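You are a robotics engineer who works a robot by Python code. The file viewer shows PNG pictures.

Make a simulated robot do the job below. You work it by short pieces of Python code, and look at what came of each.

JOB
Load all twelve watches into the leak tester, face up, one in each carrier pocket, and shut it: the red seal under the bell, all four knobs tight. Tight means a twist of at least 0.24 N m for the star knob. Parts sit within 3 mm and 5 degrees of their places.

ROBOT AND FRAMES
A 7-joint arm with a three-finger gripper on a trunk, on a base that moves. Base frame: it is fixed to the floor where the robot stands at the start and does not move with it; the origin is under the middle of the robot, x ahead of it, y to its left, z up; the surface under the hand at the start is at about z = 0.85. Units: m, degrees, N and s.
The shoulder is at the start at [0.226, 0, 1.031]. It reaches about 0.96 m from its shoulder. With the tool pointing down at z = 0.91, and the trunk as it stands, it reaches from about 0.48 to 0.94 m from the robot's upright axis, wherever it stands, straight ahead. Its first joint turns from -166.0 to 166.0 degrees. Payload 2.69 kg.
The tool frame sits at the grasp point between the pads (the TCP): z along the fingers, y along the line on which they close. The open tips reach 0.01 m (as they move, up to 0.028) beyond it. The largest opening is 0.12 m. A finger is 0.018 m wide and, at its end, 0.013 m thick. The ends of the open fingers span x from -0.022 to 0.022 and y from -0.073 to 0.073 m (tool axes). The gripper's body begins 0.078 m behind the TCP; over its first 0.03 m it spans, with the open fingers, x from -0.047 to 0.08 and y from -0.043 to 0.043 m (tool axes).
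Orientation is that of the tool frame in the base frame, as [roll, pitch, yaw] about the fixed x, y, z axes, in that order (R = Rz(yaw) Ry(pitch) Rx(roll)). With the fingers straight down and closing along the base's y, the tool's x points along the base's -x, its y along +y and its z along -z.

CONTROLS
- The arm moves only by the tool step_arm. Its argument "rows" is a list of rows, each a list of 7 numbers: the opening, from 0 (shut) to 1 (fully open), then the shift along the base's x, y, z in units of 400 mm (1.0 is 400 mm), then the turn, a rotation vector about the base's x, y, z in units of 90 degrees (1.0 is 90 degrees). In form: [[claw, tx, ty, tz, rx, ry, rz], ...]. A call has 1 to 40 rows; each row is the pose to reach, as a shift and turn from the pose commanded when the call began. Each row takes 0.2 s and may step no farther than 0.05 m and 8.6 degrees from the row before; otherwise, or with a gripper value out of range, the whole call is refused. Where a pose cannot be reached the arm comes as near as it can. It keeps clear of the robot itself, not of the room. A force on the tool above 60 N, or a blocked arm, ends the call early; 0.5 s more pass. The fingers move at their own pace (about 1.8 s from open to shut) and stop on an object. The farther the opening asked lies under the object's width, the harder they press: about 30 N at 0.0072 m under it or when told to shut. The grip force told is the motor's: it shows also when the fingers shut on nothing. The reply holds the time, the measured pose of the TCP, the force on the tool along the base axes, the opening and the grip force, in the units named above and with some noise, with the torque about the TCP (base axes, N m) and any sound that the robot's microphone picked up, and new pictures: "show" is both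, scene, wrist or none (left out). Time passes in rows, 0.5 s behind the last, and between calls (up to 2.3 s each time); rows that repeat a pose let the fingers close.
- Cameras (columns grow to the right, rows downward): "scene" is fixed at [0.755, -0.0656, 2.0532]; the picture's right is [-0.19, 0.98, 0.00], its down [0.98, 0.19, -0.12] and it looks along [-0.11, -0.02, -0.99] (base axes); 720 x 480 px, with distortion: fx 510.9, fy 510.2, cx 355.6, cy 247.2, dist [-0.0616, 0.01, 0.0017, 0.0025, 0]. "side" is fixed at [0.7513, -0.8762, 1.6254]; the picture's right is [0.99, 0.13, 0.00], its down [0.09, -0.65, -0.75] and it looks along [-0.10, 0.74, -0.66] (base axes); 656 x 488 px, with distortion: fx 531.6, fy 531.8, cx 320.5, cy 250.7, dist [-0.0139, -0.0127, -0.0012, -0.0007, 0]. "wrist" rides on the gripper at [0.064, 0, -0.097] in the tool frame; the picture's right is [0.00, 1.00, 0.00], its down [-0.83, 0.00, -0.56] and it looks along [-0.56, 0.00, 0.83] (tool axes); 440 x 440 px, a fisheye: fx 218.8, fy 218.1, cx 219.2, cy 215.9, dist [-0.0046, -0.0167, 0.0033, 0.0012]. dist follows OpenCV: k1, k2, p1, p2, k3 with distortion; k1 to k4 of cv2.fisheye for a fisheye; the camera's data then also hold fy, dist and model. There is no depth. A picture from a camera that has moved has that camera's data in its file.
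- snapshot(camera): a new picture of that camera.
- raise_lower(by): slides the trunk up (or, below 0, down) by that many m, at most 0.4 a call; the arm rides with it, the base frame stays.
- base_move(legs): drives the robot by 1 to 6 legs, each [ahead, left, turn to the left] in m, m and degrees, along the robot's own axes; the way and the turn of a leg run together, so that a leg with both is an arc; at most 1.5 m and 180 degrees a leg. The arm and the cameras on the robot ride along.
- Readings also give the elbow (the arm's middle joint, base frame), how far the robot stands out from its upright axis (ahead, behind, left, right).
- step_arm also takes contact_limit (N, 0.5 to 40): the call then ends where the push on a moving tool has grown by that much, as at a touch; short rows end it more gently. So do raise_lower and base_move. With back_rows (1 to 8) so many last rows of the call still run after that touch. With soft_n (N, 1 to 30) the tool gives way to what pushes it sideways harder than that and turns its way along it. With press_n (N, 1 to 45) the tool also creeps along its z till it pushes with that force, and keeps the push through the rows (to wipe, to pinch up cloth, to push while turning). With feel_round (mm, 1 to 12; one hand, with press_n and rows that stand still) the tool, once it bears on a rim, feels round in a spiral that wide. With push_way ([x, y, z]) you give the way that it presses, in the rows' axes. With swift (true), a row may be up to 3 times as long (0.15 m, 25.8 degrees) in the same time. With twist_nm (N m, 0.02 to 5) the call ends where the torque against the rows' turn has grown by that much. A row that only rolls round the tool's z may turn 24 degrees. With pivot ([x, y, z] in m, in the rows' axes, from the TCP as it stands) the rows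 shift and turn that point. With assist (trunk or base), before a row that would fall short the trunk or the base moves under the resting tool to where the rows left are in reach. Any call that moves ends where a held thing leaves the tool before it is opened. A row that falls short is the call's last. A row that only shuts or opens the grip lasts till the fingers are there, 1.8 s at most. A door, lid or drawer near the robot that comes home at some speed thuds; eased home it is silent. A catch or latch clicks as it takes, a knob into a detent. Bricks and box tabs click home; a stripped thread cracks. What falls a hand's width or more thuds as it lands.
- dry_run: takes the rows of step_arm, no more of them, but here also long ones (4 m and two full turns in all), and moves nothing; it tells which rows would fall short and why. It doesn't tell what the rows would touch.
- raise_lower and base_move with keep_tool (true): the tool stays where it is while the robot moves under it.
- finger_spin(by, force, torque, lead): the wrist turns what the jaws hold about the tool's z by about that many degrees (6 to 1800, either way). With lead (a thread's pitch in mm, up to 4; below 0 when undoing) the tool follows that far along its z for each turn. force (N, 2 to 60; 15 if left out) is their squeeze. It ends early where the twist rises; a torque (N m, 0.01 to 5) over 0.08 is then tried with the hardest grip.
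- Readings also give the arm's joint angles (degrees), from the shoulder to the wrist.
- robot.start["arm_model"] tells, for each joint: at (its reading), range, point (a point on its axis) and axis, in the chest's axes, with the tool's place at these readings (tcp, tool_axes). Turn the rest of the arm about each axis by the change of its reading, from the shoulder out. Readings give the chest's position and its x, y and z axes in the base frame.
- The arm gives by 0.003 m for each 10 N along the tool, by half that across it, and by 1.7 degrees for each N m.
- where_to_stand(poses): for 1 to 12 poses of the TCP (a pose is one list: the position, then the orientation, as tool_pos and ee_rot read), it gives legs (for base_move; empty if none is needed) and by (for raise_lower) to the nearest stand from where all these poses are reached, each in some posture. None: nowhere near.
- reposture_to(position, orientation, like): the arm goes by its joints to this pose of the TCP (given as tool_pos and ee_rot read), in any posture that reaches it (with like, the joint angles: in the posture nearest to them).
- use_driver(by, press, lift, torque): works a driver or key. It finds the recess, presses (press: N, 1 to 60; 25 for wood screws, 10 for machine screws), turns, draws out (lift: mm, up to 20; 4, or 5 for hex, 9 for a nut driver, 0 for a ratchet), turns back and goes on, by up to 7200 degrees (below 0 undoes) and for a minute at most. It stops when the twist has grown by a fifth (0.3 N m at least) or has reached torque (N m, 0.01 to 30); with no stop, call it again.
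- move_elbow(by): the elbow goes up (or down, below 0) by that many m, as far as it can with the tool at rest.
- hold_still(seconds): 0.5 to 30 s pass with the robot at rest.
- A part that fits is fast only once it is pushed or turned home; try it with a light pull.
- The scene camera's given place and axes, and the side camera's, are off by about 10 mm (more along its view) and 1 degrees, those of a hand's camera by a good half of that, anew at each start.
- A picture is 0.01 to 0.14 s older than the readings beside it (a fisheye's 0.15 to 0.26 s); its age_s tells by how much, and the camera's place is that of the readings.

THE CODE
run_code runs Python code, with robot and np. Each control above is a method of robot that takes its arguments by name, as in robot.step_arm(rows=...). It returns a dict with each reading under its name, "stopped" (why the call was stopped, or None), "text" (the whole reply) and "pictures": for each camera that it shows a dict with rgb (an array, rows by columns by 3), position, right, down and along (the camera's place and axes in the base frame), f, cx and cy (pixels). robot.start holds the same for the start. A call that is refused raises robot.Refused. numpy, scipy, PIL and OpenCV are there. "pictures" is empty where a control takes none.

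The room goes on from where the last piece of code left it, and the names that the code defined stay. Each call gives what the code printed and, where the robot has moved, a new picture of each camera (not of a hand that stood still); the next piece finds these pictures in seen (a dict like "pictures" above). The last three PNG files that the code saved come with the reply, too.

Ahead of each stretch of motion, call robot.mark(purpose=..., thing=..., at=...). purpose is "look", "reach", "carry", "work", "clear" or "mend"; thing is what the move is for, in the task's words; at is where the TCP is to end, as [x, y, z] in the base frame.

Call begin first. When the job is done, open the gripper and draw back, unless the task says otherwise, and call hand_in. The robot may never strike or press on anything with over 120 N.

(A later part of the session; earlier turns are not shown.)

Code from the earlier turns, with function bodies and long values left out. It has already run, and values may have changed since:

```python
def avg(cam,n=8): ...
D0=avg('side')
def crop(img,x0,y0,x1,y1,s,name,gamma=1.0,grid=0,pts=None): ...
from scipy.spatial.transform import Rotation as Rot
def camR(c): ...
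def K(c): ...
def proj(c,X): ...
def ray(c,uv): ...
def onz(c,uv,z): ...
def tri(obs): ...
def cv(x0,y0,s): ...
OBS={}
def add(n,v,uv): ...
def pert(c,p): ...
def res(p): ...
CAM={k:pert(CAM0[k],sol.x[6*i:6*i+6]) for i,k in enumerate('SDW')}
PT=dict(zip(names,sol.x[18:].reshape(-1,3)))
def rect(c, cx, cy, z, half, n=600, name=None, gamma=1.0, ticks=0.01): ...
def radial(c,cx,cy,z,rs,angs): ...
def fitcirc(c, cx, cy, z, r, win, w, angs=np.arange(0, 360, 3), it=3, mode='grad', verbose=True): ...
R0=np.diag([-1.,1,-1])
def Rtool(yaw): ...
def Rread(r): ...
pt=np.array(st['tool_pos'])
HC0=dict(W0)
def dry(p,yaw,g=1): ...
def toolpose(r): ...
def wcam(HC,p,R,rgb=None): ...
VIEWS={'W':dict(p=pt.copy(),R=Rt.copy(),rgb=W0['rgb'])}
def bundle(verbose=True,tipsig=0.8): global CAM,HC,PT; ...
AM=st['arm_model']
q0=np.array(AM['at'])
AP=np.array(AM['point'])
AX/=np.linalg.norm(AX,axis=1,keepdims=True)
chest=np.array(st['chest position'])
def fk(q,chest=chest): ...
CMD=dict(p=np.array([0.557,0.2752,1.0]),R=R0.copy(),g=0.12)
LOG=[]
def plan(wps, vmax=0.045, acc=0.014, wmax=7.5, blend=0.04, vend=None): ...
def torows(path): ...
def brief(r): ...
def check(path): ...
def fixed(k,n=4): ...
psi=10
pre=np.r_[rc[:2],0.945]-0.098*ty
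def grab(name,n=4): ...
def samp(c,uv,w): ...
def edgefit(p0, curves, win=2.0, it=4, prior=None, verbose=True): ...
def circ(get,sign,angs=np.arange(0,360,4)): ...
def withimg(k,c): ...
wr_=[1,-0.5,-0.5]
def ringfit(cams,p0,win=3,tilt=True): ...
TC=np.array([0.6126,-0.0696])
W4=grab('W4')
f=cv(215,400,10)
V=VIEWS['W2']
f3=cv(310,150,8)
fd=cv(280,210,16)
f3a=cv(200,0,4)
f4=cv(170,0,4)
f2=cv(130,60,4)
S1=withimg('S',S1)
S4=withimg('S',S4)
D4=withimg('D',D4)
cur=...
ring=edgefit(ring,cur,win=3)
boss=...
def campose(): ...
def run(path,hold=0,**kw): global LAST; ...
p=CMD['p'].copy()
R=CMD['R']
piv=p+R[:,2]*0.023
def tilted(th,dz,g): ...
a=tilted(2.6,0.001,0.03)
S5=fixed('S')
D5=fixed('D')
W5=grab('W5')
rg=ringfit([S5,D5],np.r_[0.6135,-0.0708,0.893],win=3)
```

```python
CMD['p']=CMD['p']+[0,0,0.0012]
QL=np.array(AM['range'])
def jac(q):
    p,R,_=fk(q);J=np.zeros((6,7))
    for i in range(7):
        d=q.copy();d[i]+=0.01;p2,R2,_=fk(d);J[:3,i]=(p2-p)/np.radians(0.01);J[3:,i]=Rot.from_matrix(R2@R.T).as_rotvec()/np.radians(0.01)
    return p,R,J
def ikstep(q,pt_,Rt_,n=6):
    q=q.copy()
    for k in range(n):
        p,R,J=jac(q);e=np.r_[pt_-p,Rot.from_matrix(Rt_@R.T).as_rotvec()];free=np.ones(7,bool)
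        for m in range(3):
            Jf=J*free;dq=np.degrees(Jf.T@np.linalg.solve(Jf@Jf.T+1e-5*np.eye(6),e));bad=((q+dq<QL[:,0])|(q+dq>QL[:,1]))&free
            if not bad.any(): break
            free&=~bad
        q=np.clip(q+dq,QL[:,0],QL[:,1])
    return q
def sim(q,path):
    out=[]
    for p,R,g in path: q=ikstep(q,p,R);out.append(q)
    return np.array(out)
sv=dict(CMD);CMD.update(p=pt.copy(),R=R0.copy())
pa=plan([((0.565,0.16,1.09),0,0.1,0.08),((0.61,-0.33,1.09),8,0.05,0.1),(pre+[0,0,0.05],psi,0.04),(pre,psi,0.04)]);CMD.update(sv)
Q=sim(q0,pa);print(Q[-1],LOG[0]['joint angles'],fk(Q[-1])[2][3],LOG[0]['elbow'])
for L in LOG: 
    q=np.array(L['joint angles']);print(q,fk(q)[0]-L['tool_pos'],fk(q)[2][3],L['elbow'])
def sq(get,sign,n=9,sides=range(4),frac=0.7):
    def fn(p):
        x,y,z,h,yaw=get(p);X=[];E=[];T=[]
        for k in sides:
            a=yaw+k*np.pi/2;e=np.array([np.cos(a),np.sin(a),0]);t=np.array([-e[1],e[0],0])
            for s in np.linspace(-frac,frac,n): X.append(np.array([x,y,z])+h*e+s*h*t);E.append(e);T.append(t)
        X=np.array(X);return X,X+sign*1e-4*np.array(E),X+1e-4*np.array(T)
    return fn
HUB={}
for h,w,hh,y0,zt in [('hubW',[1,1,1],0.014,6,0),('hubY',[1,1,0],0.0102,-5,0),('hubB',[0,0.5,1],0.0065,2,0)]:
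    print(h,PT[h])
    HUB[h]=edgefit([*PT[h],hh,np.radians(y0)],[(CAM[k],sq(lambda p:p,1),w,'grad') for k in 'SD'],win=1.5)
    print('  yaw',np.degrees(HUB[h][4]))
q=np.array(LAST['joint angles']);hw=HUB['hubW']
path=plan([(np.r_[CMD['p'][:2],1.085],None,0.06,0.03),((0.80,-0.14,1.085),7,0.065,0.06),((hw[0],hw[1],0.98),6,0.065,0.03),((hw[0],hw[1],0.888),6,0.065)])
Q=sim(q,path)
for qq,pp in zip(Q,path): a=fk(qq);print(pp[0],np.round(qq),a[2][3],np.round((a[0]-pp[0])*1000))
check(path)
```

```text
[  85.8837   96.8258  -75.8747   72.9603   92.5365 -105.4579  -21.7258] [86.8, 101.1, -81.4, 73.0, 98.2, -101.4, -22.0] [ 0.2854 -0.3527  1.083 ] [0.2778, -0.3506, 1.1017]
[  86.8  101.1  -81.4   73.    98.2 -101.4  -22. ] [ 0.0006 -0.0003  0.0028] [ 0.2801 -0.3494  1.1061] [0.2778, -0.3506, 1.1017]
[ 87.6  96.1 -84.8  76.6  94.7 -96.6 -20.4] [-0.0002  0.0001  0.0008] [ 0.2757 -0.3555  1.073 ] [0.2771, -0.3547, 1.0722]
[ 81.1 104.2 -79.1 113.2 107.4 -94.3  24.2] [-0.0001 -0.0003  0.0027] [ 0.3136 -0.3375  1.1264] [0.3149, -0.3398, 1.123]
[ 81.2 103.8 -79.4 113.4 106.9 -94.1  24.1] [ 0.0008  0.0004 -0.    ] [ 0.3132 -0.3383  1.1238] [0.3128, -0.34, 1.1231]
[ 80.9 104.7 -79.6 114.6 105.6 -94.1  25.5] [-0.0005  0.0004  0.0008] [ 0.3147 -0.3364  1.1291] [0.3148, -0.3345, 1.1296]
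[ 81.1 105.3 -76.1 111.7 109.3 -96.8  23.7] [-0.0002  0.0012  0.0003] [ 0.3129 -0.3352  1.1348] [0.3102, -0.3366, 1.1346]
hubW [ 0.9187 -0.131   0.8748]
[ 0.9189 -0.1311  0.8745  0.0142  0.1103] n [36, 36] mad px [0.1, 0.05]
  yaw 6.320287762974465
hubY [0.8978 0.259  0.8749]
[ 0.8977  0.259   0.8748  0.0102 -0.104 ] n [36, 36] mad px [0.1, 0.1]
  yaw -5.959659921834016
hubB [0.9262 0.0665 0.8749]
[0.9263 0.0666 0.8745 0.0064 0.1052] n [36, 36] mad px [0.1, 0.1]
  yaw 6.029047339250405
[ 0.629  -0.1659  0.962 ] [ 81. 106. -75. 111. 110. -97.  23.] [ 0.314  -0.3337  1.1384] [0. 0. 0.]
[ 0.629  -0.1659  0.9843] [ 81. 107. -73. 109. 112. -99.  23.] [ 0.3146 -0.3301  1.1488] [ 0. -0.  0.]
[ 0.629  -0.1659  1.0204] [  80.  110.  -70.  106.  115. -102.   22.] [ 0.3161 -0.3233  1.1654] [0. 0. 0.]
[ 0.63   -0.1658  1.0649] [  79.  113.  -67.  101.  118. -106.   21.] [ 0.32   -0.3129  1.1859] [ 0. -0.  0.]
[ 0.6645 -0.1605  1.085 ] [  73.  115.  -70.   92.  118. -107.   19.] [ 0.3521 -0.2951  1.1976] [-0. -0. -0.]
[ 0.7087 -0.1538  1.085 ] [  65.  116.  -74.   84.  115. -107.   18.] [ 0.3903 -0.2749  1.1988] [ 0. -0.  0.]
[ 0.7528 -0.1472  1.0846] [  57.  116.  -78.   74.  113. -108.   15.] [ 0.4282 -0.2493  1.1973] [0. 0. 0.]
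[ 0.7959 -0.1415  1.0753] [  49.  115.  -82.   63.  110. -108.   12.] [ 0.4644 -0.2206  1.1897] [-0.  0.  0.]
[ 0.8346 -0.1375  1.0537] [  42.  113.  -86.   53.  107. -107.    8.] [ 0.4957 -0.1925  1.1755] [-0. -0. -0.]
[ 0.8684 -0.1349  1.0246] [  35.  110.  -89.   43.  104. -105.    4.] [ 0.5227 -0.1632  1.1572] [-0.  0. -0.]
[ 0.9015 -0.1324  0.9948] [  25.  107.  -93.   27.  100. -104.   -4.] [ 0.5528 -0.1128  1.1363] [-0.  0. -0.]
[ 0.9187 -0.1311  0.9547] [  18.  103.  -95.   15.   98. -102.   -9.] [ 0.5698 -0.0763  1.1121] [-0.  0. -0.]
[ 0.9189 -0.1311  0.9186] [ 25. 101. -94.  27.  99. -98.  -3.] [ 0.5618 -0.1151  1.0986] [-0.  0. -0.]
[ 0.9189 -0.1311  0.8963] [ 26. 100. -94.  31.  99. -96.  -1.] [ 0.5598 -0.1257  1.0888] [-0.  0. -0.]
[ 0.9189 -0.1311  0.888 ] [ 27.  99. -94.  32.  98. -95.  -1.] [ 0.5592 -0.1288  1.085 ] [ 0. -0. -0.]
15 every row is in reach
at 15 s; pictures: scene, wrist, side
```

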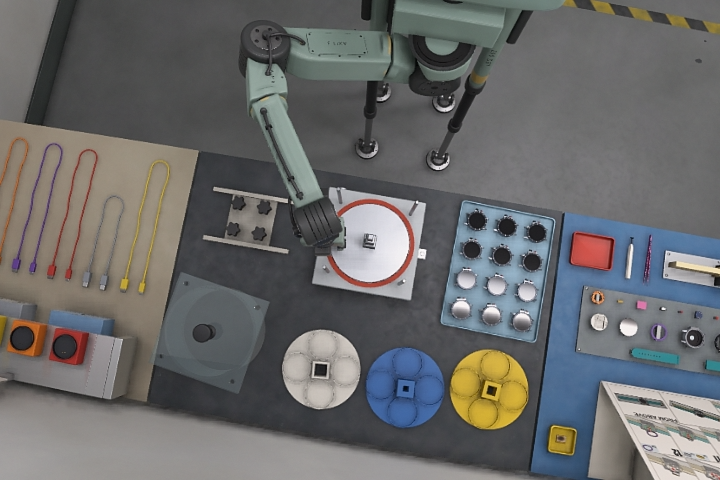

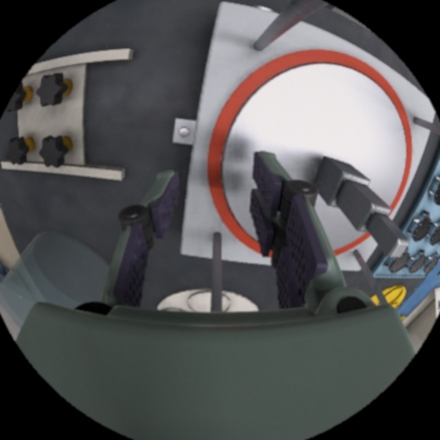

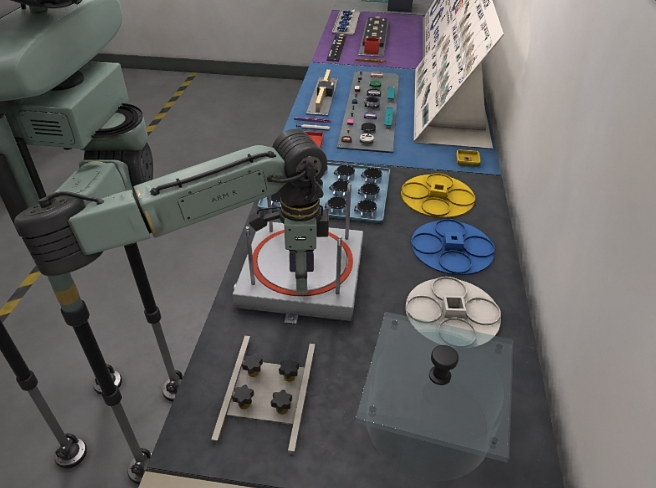

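```python
def frames(q):
    R=np.eye(3);t=np.zeros(3);out=[]
    for i in range(7):
        Ri=Rot.from_rotvec(AX[i]*np.radians(q[i]-q0[i])).as_matrix()
        t=t+R@(AP[i]-Ri@AP[i]);R=R@Ri;out.append((R.copy(),t+chest))
    return out
def cyl(c,a,r,h,n=24,m=3):
    a=a/np.linalg.norm(a);u=np.cross(a,[0.3,0.5,0.8]);u/=np.linalg.norm(u);v=np.cross(a,u);t=np.linspace(0,2*np.pi,n,endpoint=False)
    return np.array([c+a*s+r*(np.cos(k)*u+np.sin(k)*v) for s in np.linspace(-h,h,m) for k in t])
def links(q,re=0.052,he=0.056,ru=0.048,rf=0.042):
    F=frames(q);P=fk(q)[2];ax=[F[i][0]@AX[i] for i in range(7)]
    E=cyl(P[3],ax[3],re,he)
    U=cyl(P[1]+ax[2]*0.2,ax[2],ru,0.13,12,10)
    Fo=cyl(P[5]-ax[4]*0.17,ax[4],rf,0.15,12,12)
    Wr=cyl(P[5],ax[5],0.042,0.048)
    return E,U,Fo,Wr
q=np.array(LAST['joint angles']);E,U,Fo,Wr=links(q)
crop(D5['rgb'],0,120,340,300,3.5,'a.png',pts=proj(CAM['D'],np.vstack([E,U,Fo,Wr])))
crop(S5['rgb'],220,10,430,260,4,'b.png',pts=proj(CAM['S'],np.vstack([E,U,Fo,Wr])))
crop(D0['rgb'],80,0,340,210,4,'c.png',pts=proj(CAM['D'],np.vstack(links(q0))))
for h,w in [('hubW',[1,1,1]),('hubY',[1,1,0]),('hubB',[0,0.5,1])]:
    H=HUB[h];y0={'hubW':6,'hubY':-6,'hubB':2.5}[h]
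    def pk(k):
        def get(p): a=p[3]+k*np.pi/2;return p[0]+p[4]*np.cos(a),p[1]+p[4]*np.sin(a),p[2],p[5]
        return get
    r_=edgefit([H[0],H[1],0.852,np.radians(y0),0.058,0.0335],[(CAM[c],circ(pk(k),1,np.arange(0,360,8)),-np.array(w),'peak') for c in 'SD' for k in range(4)],win=1.5)
    print(h,'yaw',np.degrees(r_[3]));HUB[h+'p']=r_
```

```text
[ 0.919  -0.1315  0.8538  0.1026  0.0559  0.0335] n [23, 22, 20, 18, 36, 38, 39, 38] mad px [0.35, 0.62, 0.18, 0.47, 0.15, 0.18, 0.11, 0.15]
hubW yaw 5.8798382604206685
[ 0.8977  0.2578  0.8551 -0.1006  0.0559  0.0336] n [35, 32, 30, 30, 36, 35, 35, 38] mad px [0.1, 0.19, 0.16, 0.31, 0.13, 0.1, 0.09, 0.09]
hubY yaw -5.766790027259661
[0.9262 0.0653 0.8548 0.0604 0.0561 0.0336] n [30, 26, 23, 14, 36, 28, 37, 36] mad px [0.17, 0.22, 0.16, 0.44, 0.1, 0.1, 0.09, 0.1]
hubB yaw 3.4586623066291144
at 15 s; pictures: a.png, b.png, c.png
```

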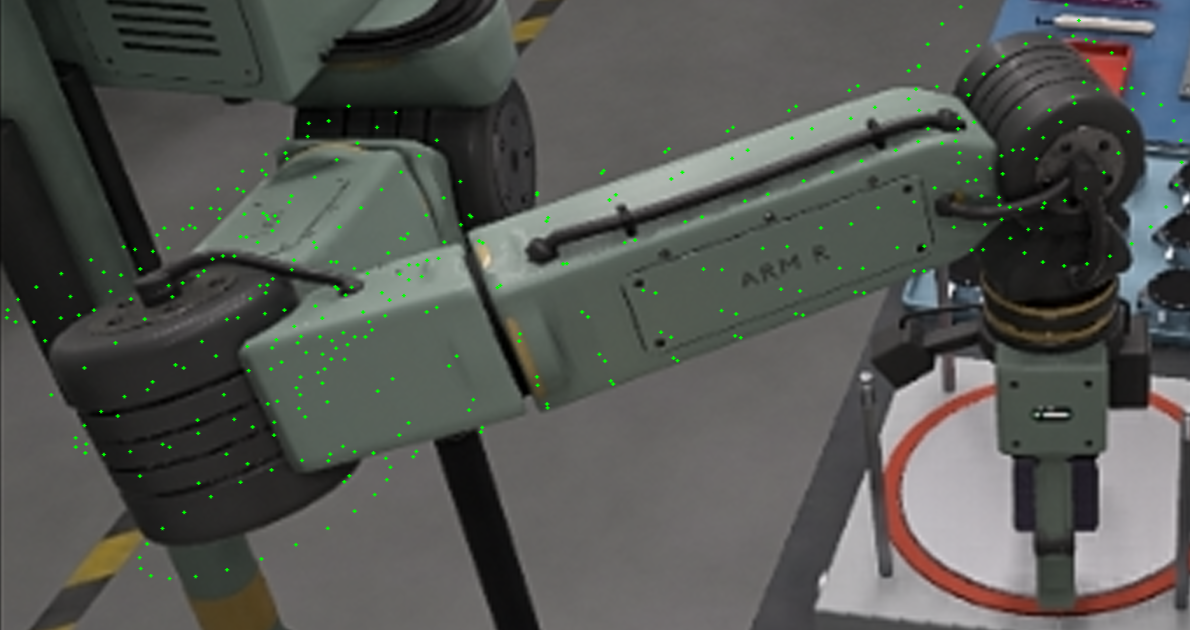

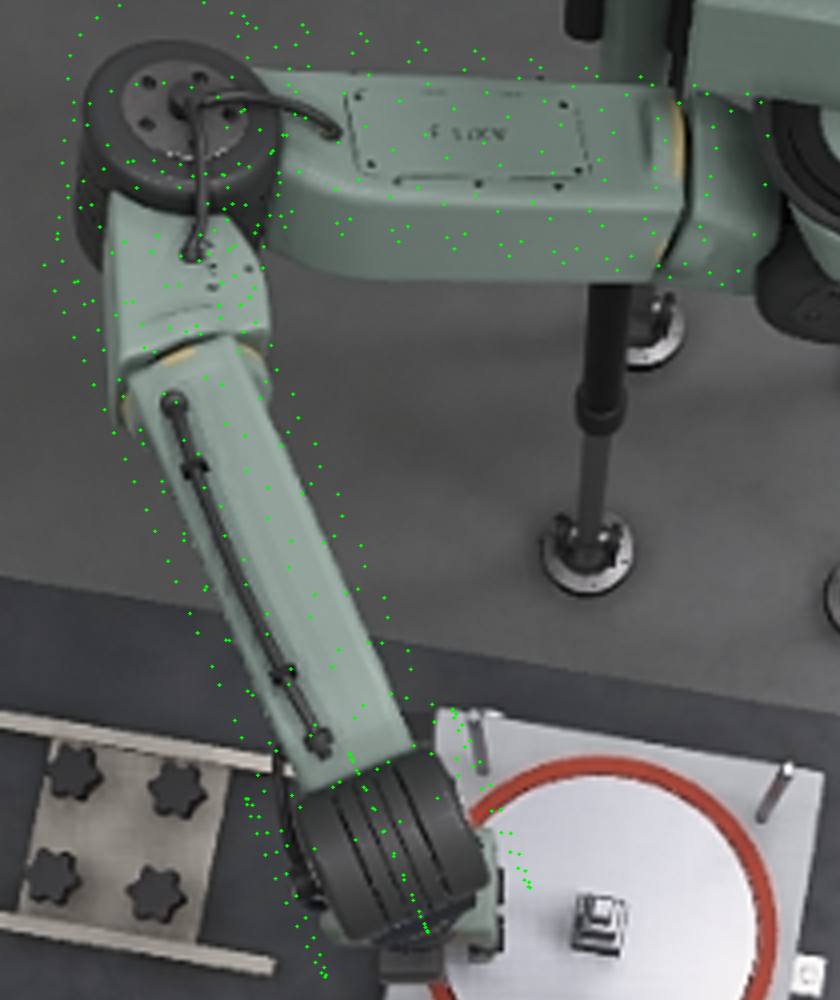

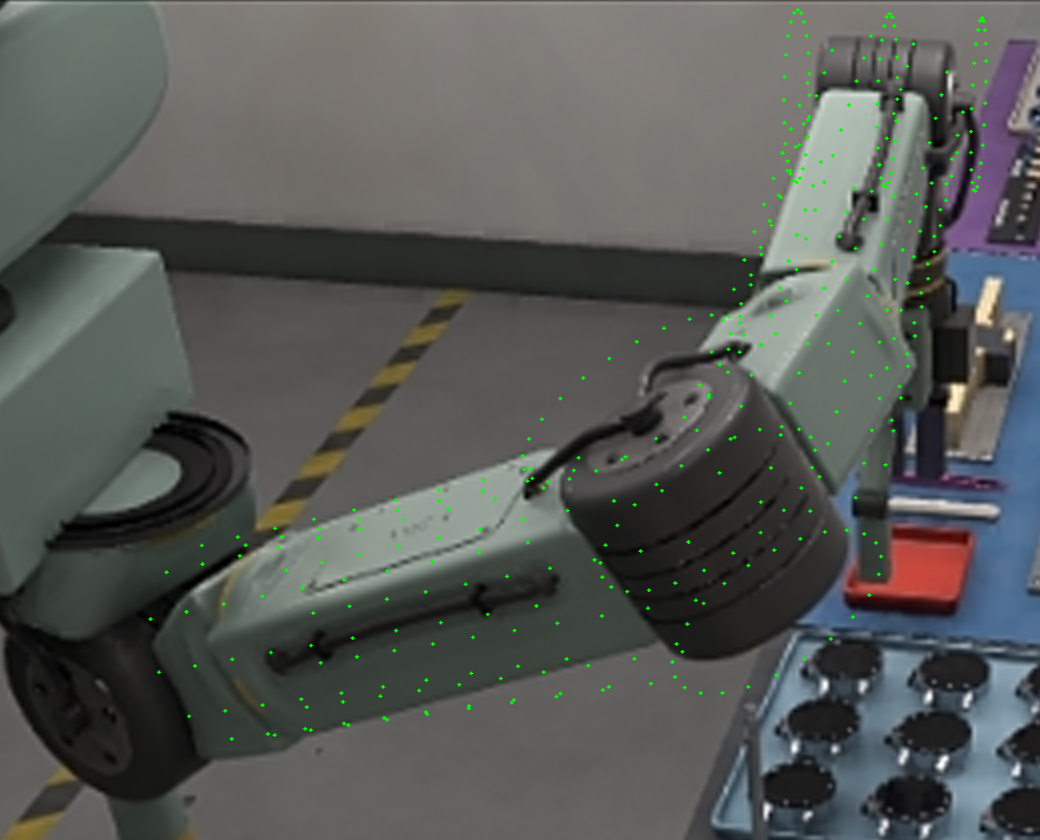

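```python
STUD=np.array([PT[k] for k in('st--','st+-','st++','st-+')])
def clear(q,extra=()):
    P=np.vstack(links(q,0.045,0.05,0.045,0.04));d=[]
    for s in list(STUD)+[PT['bk']]+list(extra):
        dz=np.maximum(P[:,2]-s[2],0);d.append(np.sqrt(((P[:,:2]-s[:2])**2).sum(1)+dz**2).min()-0.004)
    return min(d)
def swivel(q,dz):
    q=q.copy();p,R,P=fk(q);z0=P[3][2]
    for k in range(400):
        _,_,J=jac(q);n=np.linalg.svd(J)[2][-1]*0.5
        if (fk(q+n)[2][3][2]-fk(q)[2][3][2])*dz<0: n=-n
        if ((q+n<QL[:,0])|(q+n>QL[:,1])).any(): break
        q=ikstep(q+n,p,R,1)
        if abs(fk(q)[2][3][2]-z0)>=abs(dz): break
    return q
def Rlean(yaw,lean):
    R=Rtool(yaw);return Rot.from_rotvec(-R[:,1]*np.radians(lean)).as_matrix()@R
print(Rlean(0,20)[:,2])
qn=np.array(LAST['joint angles'])
for up in (0,0.05,0.09):
  for lean in (0,12):
    q=swivel(qn,up) if up else qn;sv=dict(CMD);s=f'up {up} lean {lean}: '
    for h,y in (('hubW',6),('hubY',-6),('hubB',3)):
        H=HUB[h];Rl=Rlean(y,lean)
        pa=plan([(np.r_[CMD['p'][:2],1.085],None,0.06,0.03),((0.78,H[1]*0.8,1.085),Rl,0.065,0.06),((H[0],H[1],0.95),Rl,0.065,0.03),((H[0],H[1],0.888),Rl,0.065)])
        Q=sim(q,pa);s+='%s cl %.3f J4min %.0f ez %.3f | '%(h,min(clear(k) for k in Q),Q[:,3].min(),fk(Q[-1])[2][3][2])
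        CMD.update(p=pa[-1][0],R=pa[-1][1])
        pa=plan([((H[0],H[1],0.95),Rl),((0.78,H[1]*0.8,1.085),Rl),((0.613,-0.07,1.085),Rlean(0,lean)),((0.613,-0.07,0.93),Rlean(0,lean))]);Q=sim(Q[-1],pa);q=Q[-1];CMD.update(p=pa[-1][0],R=pa[-1][1])
    CMD.update(sv);print(s)
```

```text
[ 0.342   0.     -0.9397]
up 0 lean 0: hubW cl 0.009 J4min 27 ez 1.086 | hubY cl 0.036 J4min 15 ez 1.081 | hubB cl 0.029 J4min 30 ez 1.092 | 
up 0 lean 12: hubW cl 0.015 J4min 56 ez 1.088 | hubY cl 0.024 J4min 48 ez 1.107 | hubB cl 0.017 J4min 58 ez 1.097 | 
up 0.05 lean 0: hubW cl 0.019 J4min 27 ez 1.094 | hubY cl 0.036 J4min 15 ez 1.081 | hubB cl 0.029 J4min 30 ez 1.092 | 
up 0.05 lean 12: hubW cl 0.029 J4min 56 ez 1.110 | hubY cl 0.024 J4min 48 ez 1.107 | hubB cl 0.022 J4min 58 ez 1.101 | 
up 0.09 lean 0: hubW cl 0.020 J4min 27 ez 1.095 | hubY cl 0.036 J4min 15 ez 1.081 | hubB cl 0.029 J4min 30 ez 1.092 | 
up 0.09 lean 12: hubW cl 0.031 J4min 56 ez 1.113 | hubY cl 0.024 J4min 48 ez 1.107 | hubB cl 0.022 J4min 58 ez 1.101 |
at 15 s; pictures: none, as the robot has not moved
```

```python
H=HUB['hubW'];yw=6.0
pre=np.array([H[0]-0.008,H[1]-0.001,0.935])
path=plan([(np.r_[CMD['p'][:2],1.075],None,0.056,0.025),((0.79,-0.143,1.075),7,0.062,0.07),(pre+[-0.005,0,0.03],yw,0.062,0.03),(pre,yw,0.062)],acc=0.012)
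Q=sim(qn,path);print(np.round([clear(k) for k in Q],3))
if check(path):
    robot.mark(purpose='reach',thing='white carrier',at=[H[0],H[1],0.888])
    run(path,hold=1)
    W6=grab('W6');print('clear',clear(np.array(LAST['joint angles'])))
    rect(W6,H[0],H[1],H[2],0.035,700,'a.png')
    crop(W6['rgb'],90,50,350,310,4,'b.png',grid=20)
```

```text
[0.129 0.143 0.167 0.198 0.209 0.188 0.156 0.124 0.093 0.067 0.05  0.037 0.029 0.026]
14 every row is in reach
t=18.4 pos [0.9106, -0.1339, 0.9344] rot [-179.9, -0.2, -174.1] F [-0.3, 0.6, -0.1] T [0.01, 0.01, -0.03] gap 0.0621 gf 0.1 elbow [0.5562, -0.13, 1.1068] q [27.1, 101.8, -90.2, 31.8, 96.2, -100.0, -0.7] chest [0.1272, 0.0, 1.031]  
   | joints allow a turn about the tool's z of: [170.0, -170.0]
   pose [ 0.9114 -0.1317  0.9351] minus cmd mm [0.5 0.5 0.1] deg [-0.26  0.06 -0.17] rows 15
W6 pose [ 0.9114 -0.1317  0.9351] minus read mm [0.75 2.23 0.7 ] minus cmd mm [0.49 0.46 0.1 ] rot-cmd [-0.26  0.06 -0.17]
clear 0.02175137458389319
at 18 s; pictures: scene, wrist, side, a.png, b.png
```

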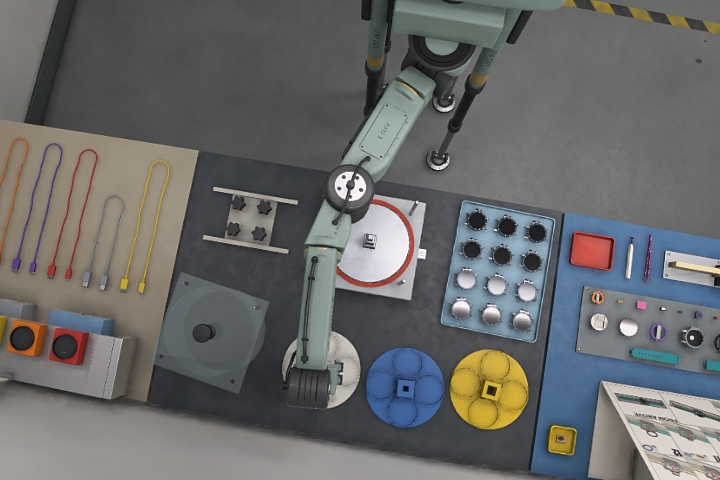

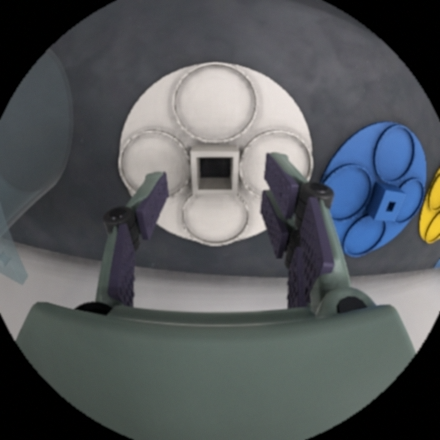

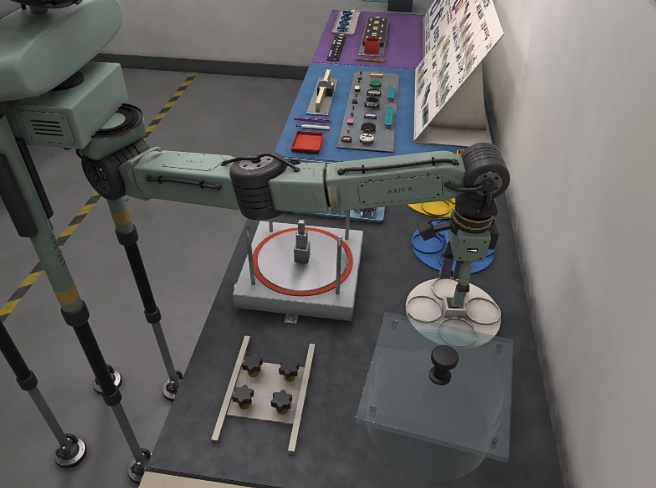

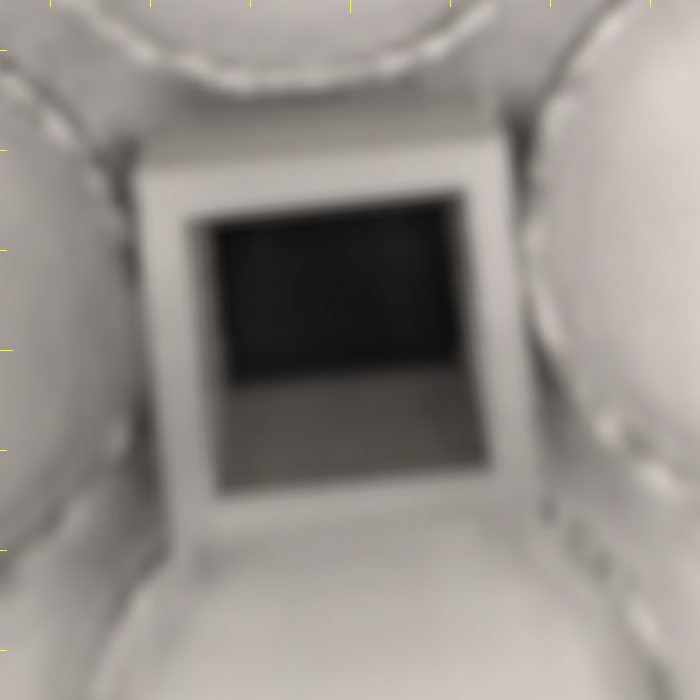

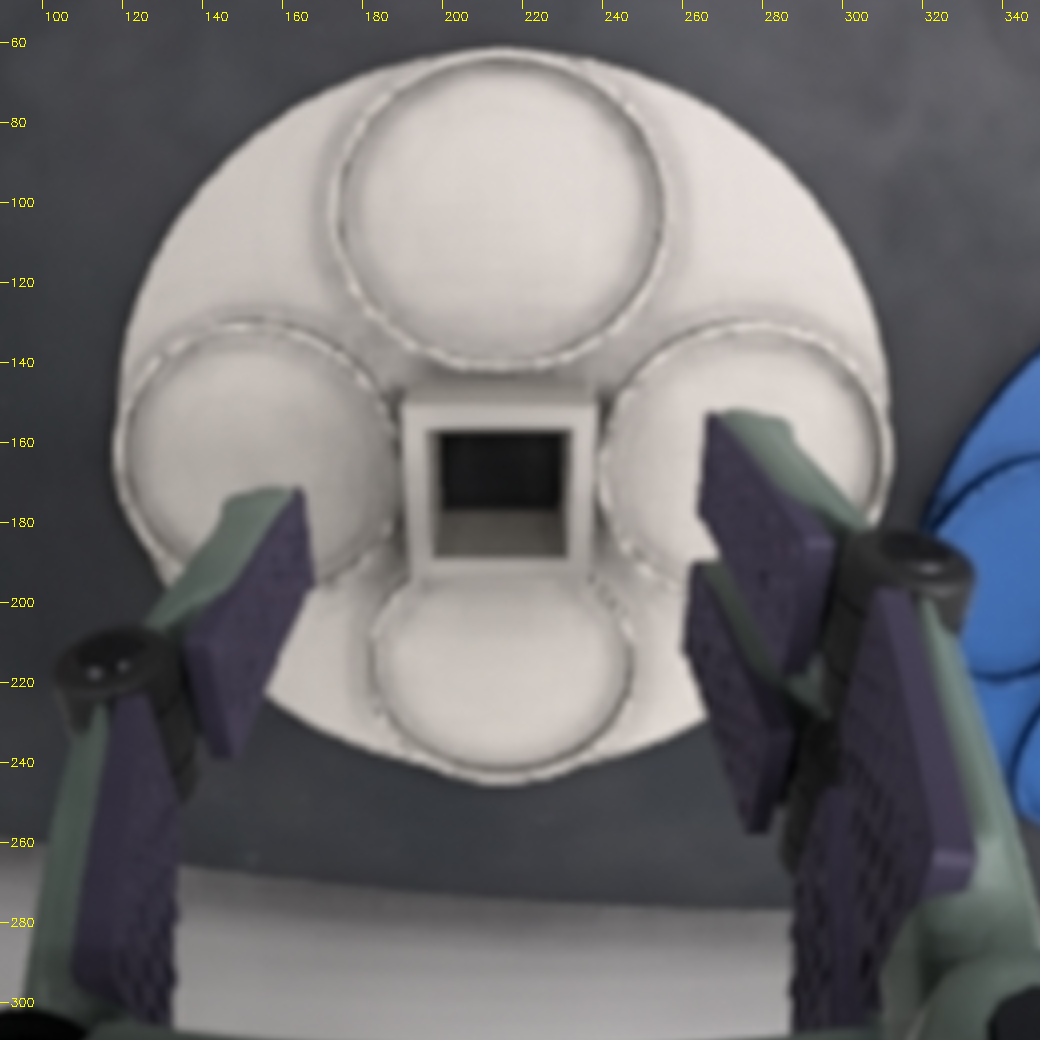

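```python
H=HUB['hubW']
h6=edgefit(H,[(W6,sq(lambda p:p,1),[1,1,1],'grad')],win=3,prior=lambda q:[(q[2]-H[2])*1e5]);print(np.degrees(h6[4]))
ho=edgefit(np.r_[h6[:3],0.0185,h6[4]],[(W6,sq(lambda p:p,-1,sides=[1,2,3],frac=0.6),[1,1,1],'grad')],win=2,prior=lambda q:[(q[2]-H[2])*1e5,(q[0]-h6[0])*1e5]);print(np.degrees(ho[4]))
q=np.array(LAST['joint angles'])
pa=plan([((h6[0],h6[1],0.887),6,0.062)],vmax=0.01)
for up in (0,0.02,0.03,0.04,0.05):
    q2=swivel(q,up) if up else q;Q=sim(q2,pa)
    sv=dict(CMD);CMD.update(p=pa[-1][0]);pb=plan([((h6[0]-0.01,h6[1],0.95),6),((0.80,-0.11,1.085),3),((0.613,-0.07,1.085),0),((0.613,-0.07,0.93),0)]);CMD.update(sv)
    Qb=sim(Q[-1],pb)
    print(up,np.round(q2),round(clear(Q[-1]),3),fk(Q[-1])[2][3],np.round(Qb[-1]),fk(Qb[-1])[2][3])
# post: vertical silhouette edges in the three close views
def vedge(get,sx,sy,out,z0,z1):
    def fn(p):
        x,y,h,yaw=get(p);c,s=np.cos(yaw),np.sin(yaw);e=np.array([c*sx-s*sy,s*sx+c*sy,0])
        X=np.array([np.array([x,y,z])+h*e for z in np.linspace(z0,z1,12)]);return X,X+1e-4*e,X+[0,0,1e-4]
    return fn
for k in ('W3','W4','W5'):
    c=CAM[k] if k in CAM and 'rgb' in CAM[k] else None
    for i,(h,z0,z1) in enumerate([(0.0135,0.897,0.922),(0.0095,0.937,0.955),(0.0058,0.968,0.984)]):
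        print(k,i,end=' ');edgefit([0.6135,-0.0708,h,0],[(c,vedge(lambda p:p,1,-1,1,z0,z1),[1,1,1],'grad'),(c,vedge(lambda p:p,-1,1,1,z0,z1),[1,1,1],'grad')],win=3,prior=lambda q:[(q[0]-q[1]-0.6135-0.0708)*1e5,q[3]*1e4])
```

```text
[ 0.9184 -0.1323  0.8745  0.0139  0.0972] n [34] mad px [0.11]
5.571360763550441
[ 0.9184 -0.1323  0.8745  0.0188  0.1011] n [27] mad px [0.21]
5.789876118520516
0 [  27.  102.  -90.   32.   96. -100.   -1.] 0.005 [ 0.5591 -0.1308  1.0808] [ 74. 104. -76. 121. 109. -94.  50.] [ 0.3568 -0.3226  1.1283]
0.02 [  26.  107. -108.   32.  114.  -95.   -2.] 0.028 [ 0.5573 -0.1257  1.1016] [ 76. 115. -82. 121. 116. -84.  46.] [ 0.3388 -0.3046  1.1899]
0.03 [  25.  109. -119.   32.  124.  -93.   -3.] 0.037 [ 0.557  -0.1203  1.1119] [ 76. 116. -82. 121. 116. -83.  45.] [ 0.3379 -0.3032  1.1932]
0.04 [  23.  112. -130.   32.  135.  -90.   -5.] 0.044 [ 0.5572 -0.1119  1.1225] [ 76. 116. -82. 121. 116. -83.  45.] [ 0.3378 -0.3031  1.1934]
0.05 [  20.  115. -145.   32.  149.  -88.   -8.] 0.053 [ 0.5583 -0.0992  1.1327] [ 76. 115. -82. 121. 116. -83.  46.] [ 0.3385 -0.3042  1.1909]
W3 0 [ 0.6139 -0.0704  0.0139 -0.    ] n [12, 12] mad px [0.0, 0.1]
W3 1 [ 0.6137 -0.0706  0.0099  0.    ] n [12, 12] mad px [0.02, 0.05]
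W3 2 [ 0.6135 -0.0708  0.0059  0.    ] n [8, 9] mad px [0.3, 0.09]
W4 0 [ 0.6135 -0.0708  0.0138 -0.    ] n [12, 12] mad px [0.05, 0.1]
W4 1 [ 0.6133 -0.071   0.0098 -0.    ] n [12, 10] mad px [0.02, 0.05]
W4 2 [ 0.613  -0.0713  0.0058 -0.    ] n [9, 8] mad px [0.01, 0.1]
W5 0 [ 0.6138 -0.0705  0.0137 -0.    ] n [4, 12] mad px [0.05, 0.09]
W5 1 [ 0.6136 -0.0707  0.0098  0.    ] n [12, 12] mad px [0.1, 0.05]
W5 2 [ 0.6136 -0.0707  0.0058  0.    ] n [12, 6] mad px [0.09, 0.0]
at 18 s; pictures: none, as the robot has not moved
```

```python
gp=np.array([h6[0],h6[1],0.887])-[0.0005,0.0005,0]
robot.mark(purpose='reach',thing='white carrier',at=list(gp))
r=robot.move_elbow(by=0.025);LAST=r;brief(r)
q=np.array(r['joint angles'])
path=plan([(gp+[0,0,0.02],5.8,0.056,0.012),(gp,5.8,0.05)],vmax=0.02,acc=0.008)
Q=sim(q,path);print('clear',clear(Q[-1]))
if clear(Q[-1])>0.018:
    path+=[path[-1],(gp,Rtool(5.8),0.031)]
    run(path,hold=1)
    W7=grab('W7')
    crop(W7['rgb'],90,50,350,310,4,'b.png',grid=20)
```

```text
t=19.4 pos [0.9115, -0.1328, 0.9331] rot [-179.8, -0.2, -174.1] F [-0.2, -1.3, -0.6] T [-0.02, 0.01, 0.03] gap 0.0621 gf 0.2 elbow [0.5529, -0.1186, 1.1296] q [25.8, 107.9, -112.5, 31.8, 117.9, -94.1, -2.5] chest [0.1271, 0.0, 1.031]  
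clear 0.0321723039111768
t=22.0 pos [0.9168, -0.1326, 0.8874] rot [-180.0, -0.1, -174.0] F [0.1, 1.1, 2.1] T [-0.03, 0.28, -0.06] gap 0.0381 gf 29.3 elbow [0.555, -0.1267, 1.1095] q [26.5, 104.5, -113.7, 33.8, 117.6, -89.6, -1.8] chest [0.1258, -0.0002, 1.0338]  
   | mean force: [-0.37, 1.51, 2.29]
   | joints allow a turn about the tool's z of: [180.0, -170.0]
   pose [ 0.9164 -0.1327  0.8885] minus cmd mm [-1.4  0.2  1.5] deg [-0.05  0.07  0.16] rows 8
W7 pose [ 0.9164 -0.1327  0.8885] minus read mm [-0.37 -0.09  1.12] minus cmd mm [-1.44  0.15  1.52] rot-cmd [-0.05  0.07  0.16]
at 22 s; pictures: scene, wrist, side, b.png
```

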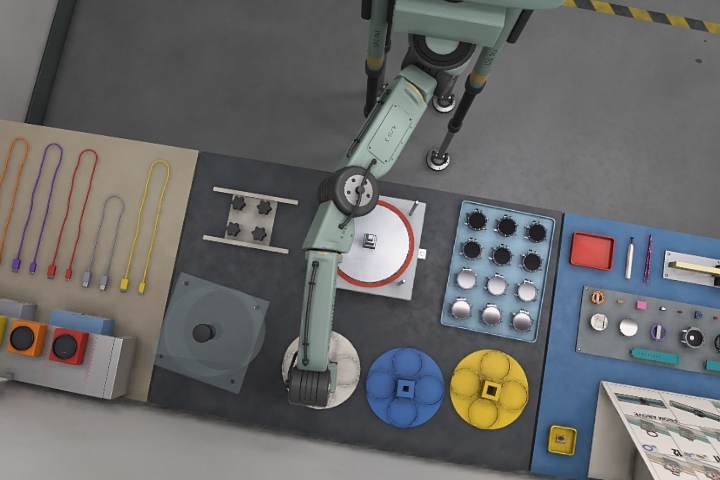

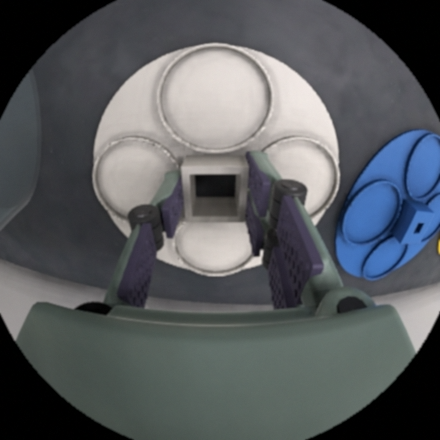

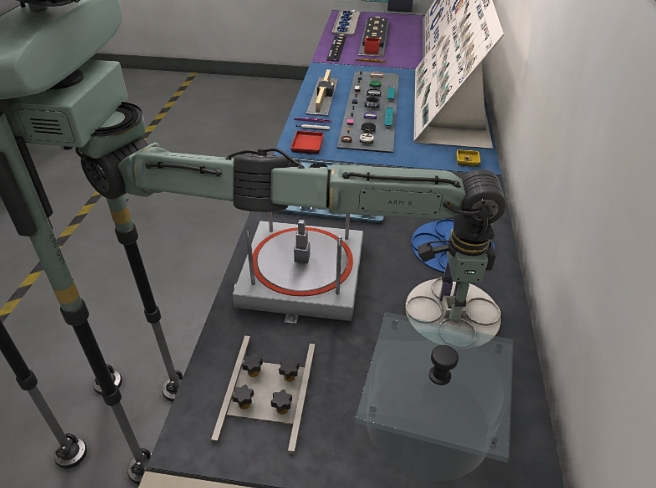

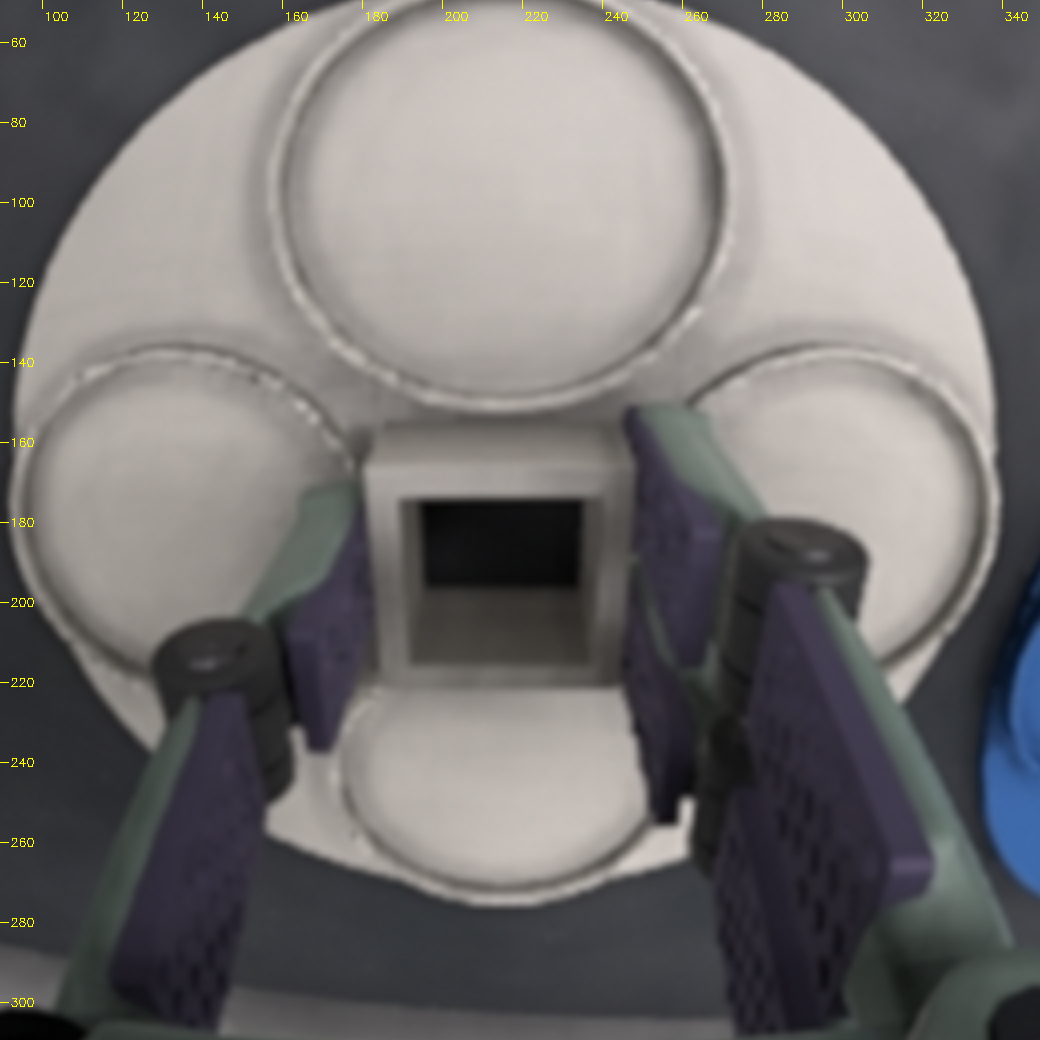

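```python
def toolcam(c):
    # the wrist picture in a level frame at the TCP (x ahead, y left, z up when yaw=0)
    return wcam(HC,np.zeros(3),R0,c['rgb'])
T7=toolcam(W7)
hh=edgefit([0.001,0,-0.0135,0.014,0],[(T7,sq(lambda p:p,1),[1,1,1],'grad')],win=3,prior=lambda q:[(q[3]-0.0139)*1e5]);print(np.degrees(hh[4]))
def pk(k):
    def get(p): a=p[3]+k*np.pi/2;return p[0]+p[4]*np.cos(a),p[1]+p[4]*np.sin(a),p[2],p[5]
    return get
dd=edgefit([hh[0],hh[1],-0.038,0.091],[(T7,circ(lambda p:p,-1,np.arange(80,280,4)),[1,1,1],'grad')],win=4,prior=lambda q:[(q[3]-0.091)*1e5])
TC=np.array([0.6136,-0.0707]);TYAW=0.2
for a,b in (('c--','c+-'),('c-+','c++'),('sb--','sb+-'),('sb-+','sb++')): d=PT[b]-PT[a];print(np.degrees(np.arctan2(d[1],d[0])),end=' ')
for a,b in (('c--','c-+'),('c+-','c++'),('sb--','sb-+'),('sb+-','sb++')): d=PT[b]-PT[a];print(np.degrees(np.arctan2(-d[0],d[1])),end=' ')
yaw=TYAW-np.degrees(hh[4])
tgt=np.r_[TC-hh[:2]-[0.0004,0.0004],0.926+0.041+0.006]
p=CMD['p']
path=plan([(p+[-0.003,0,0.04],None,None,0.025),((0.82,-0.112,1.085),3,None,0.03),(np.r_[tgt[:2],1.085],yaw,None,0.02),(tgt,yaw)],vmax=0.04,acc=0.009)
Q=sim(np.array(LAST['joint angles']),path);print(np.round([clear(k) for k in Q],3));print(np.array([a[0] for a in path]))
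if check(path):
    robot.mark(purpose='carry',thing='white carrier',at=[tgt[0],tgt[1],0.934])
    run(path,hold=1)
    W8=grab('W8')
    crop(W8['rgb'],150,130,290,310,6,'b.png',grid=10)
```

```text
[ 0.0005 -0.0001 -0.0107  0.0139  0.0019] n [29] mad px [0.13]
0.11050466871746559
[ 0.0023 -0.0002 -0.0354  0.091 ] n [50] mad px [0.13]
0.09384263693327767 0.4118792219992931 -0.08018943443054025 0.25274412565671417 0.23572248660984085 0.2656681239519478 -0.04446218813740943 -0.013616439782626524 [0.034 0.039 0.047 0.059 0.081 0.105 0.129 0.138 0.154 0.182 0.203 0.222 0.227 0.202 0.177 0.159 0.147 0.143]
[[ 0.9175 -0.1328  0.8922]
 [ 0.9163 -0.1328  0.9062]
 [ 0.9114 -0.132   0.9283]
 [ 0.8973 -0.129   0.9562]
 [ 0.8775 -0.1246  0.9893]
 [ 0.8576 -0.1203  1.0224]
 [ 0.8377 -0.1159  1.0555]
 [ 0.8105 -0.1102  1.0815]
 [ 0.7728 -0.1027  1.085 ]
 [ 0.7347 -0.0951  1.085 ]
 [ 0.6966 -0.0876  1.085 ]
 [ 0.6585 -0.08    1.085 ]
 [ 0.6207 -0.0726  1.0824]
 [ 0.6127 -0.071   1.0464]
 [ 0.6127 -0.071   1.015 ]
 [ 0.6127 -0.071   0.9922]
 [ 0.6127 -0.071   0.9782]
 [ 0.6127 -0.071   0.973 ]]
18 every row is in reach
t=25.9 pos [0.612, -0.0723, 0.9702] rot [-180.0, 0.0, -179.9] F [0.4, -1.1, -0.9] T [-0.02, -0.01, 0.01] gap 0.0381 gf 28.9 elbow [0.3459, -0.314, 1.1629] q [74.9, 110.5, -73.3, 118.1, 115.9, -94.3, 47.1] chest [0.127, 0.0008, 1.0302]  
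   | joints allow a turn about the tool's z of: [30.0, -220.0]
   pose [ 0.6119 -0.0712  0.9725] minus cmd mm [-0.8 -0.2 -0.5] deg [-0.2   0.02  0.02] rows 19
W8 pose [ 0.6119 -0.0712  0.9725] minus read mm [-0.14  1.09  2.27] minus cmd mm [-0.8  -0.25 -0.53] rot-cmd [-0.2   0.02  0.02]
at 26 s; pictures: scene, wrist, side, b.png
```

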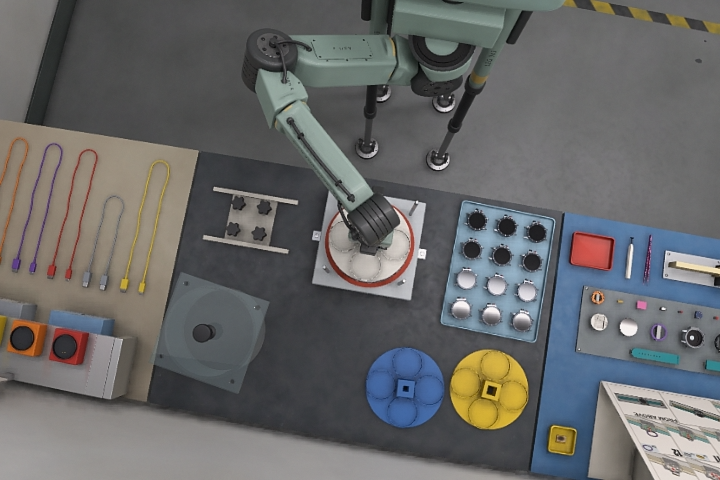

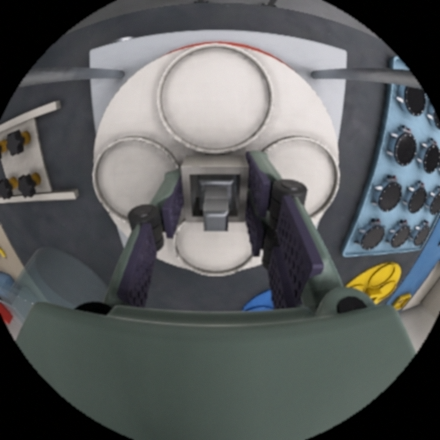

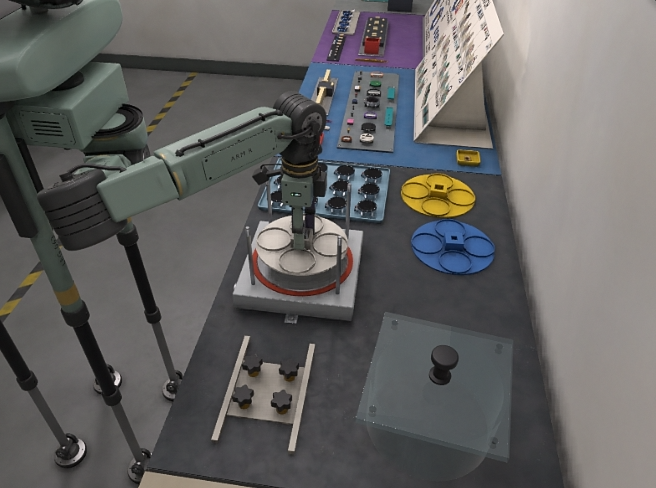

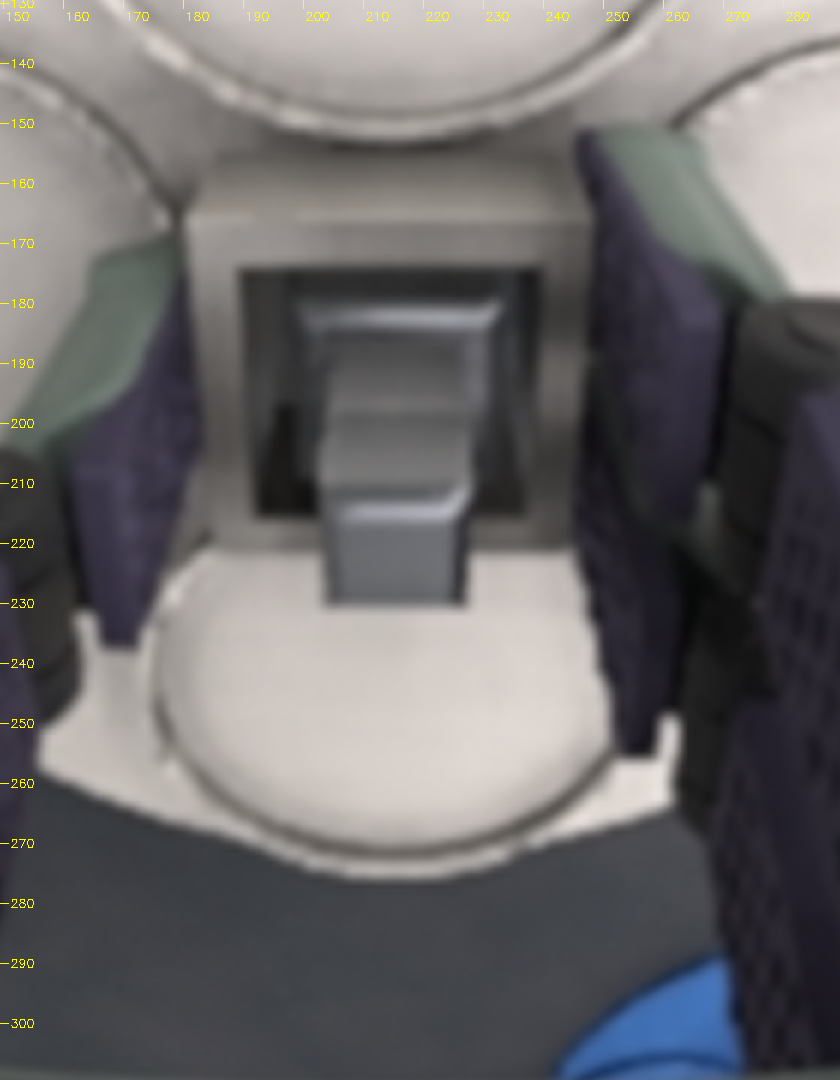

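```python
S8=fixed('S');D8=fixed('D')
# disc outline on the table (reference) and now
H=HUB['hubW']
ref=edgefit([H[0],H[1],0.851,0.091],[(CAM['S'],circ(lambda p:p,-1),[1,1,1],'grad'),(CAM['D'],circ(lambda p:p,-1,np.arange(20,180,4)),[1,1,1],'grad')],win=2)
print('hub rel disc',H[:3]-ref[:3])
crop(S8['rgb'],315,195,425,295,8,'a.png',grid=10)
crop(D8['rgb'],240,195,365,305,8,'b.png',grid=10)
rect(W8,TC[0],TC[1],0.9595,0.022,660,'c.png',gamma=0.8,ticks=0.002)
h8=edgefit([0.6143,-0.071,0.959,0.0143,0],[(W8,sq(lambda p:p,1,sides=[1,2,3]),[1,1,1],'grad')],win=3,prior=lambda q:[(q[3]-0.0143)*1e5]);print(np.degrees(h8[4]))
```

```text
[ 0.919  -0.1313  0.8526  0.0909] n [90, 40] mad px [0.1, 0.07]
hub rel disc [-0.0002  0.0001  0.0219]
[ 0.6133 -0.0714  0.9603  0.0143  0.0058] n [24] mad px [0.1]
0.32971140205054306
at 26 s; pictures: a.png, b.png, c.png
```

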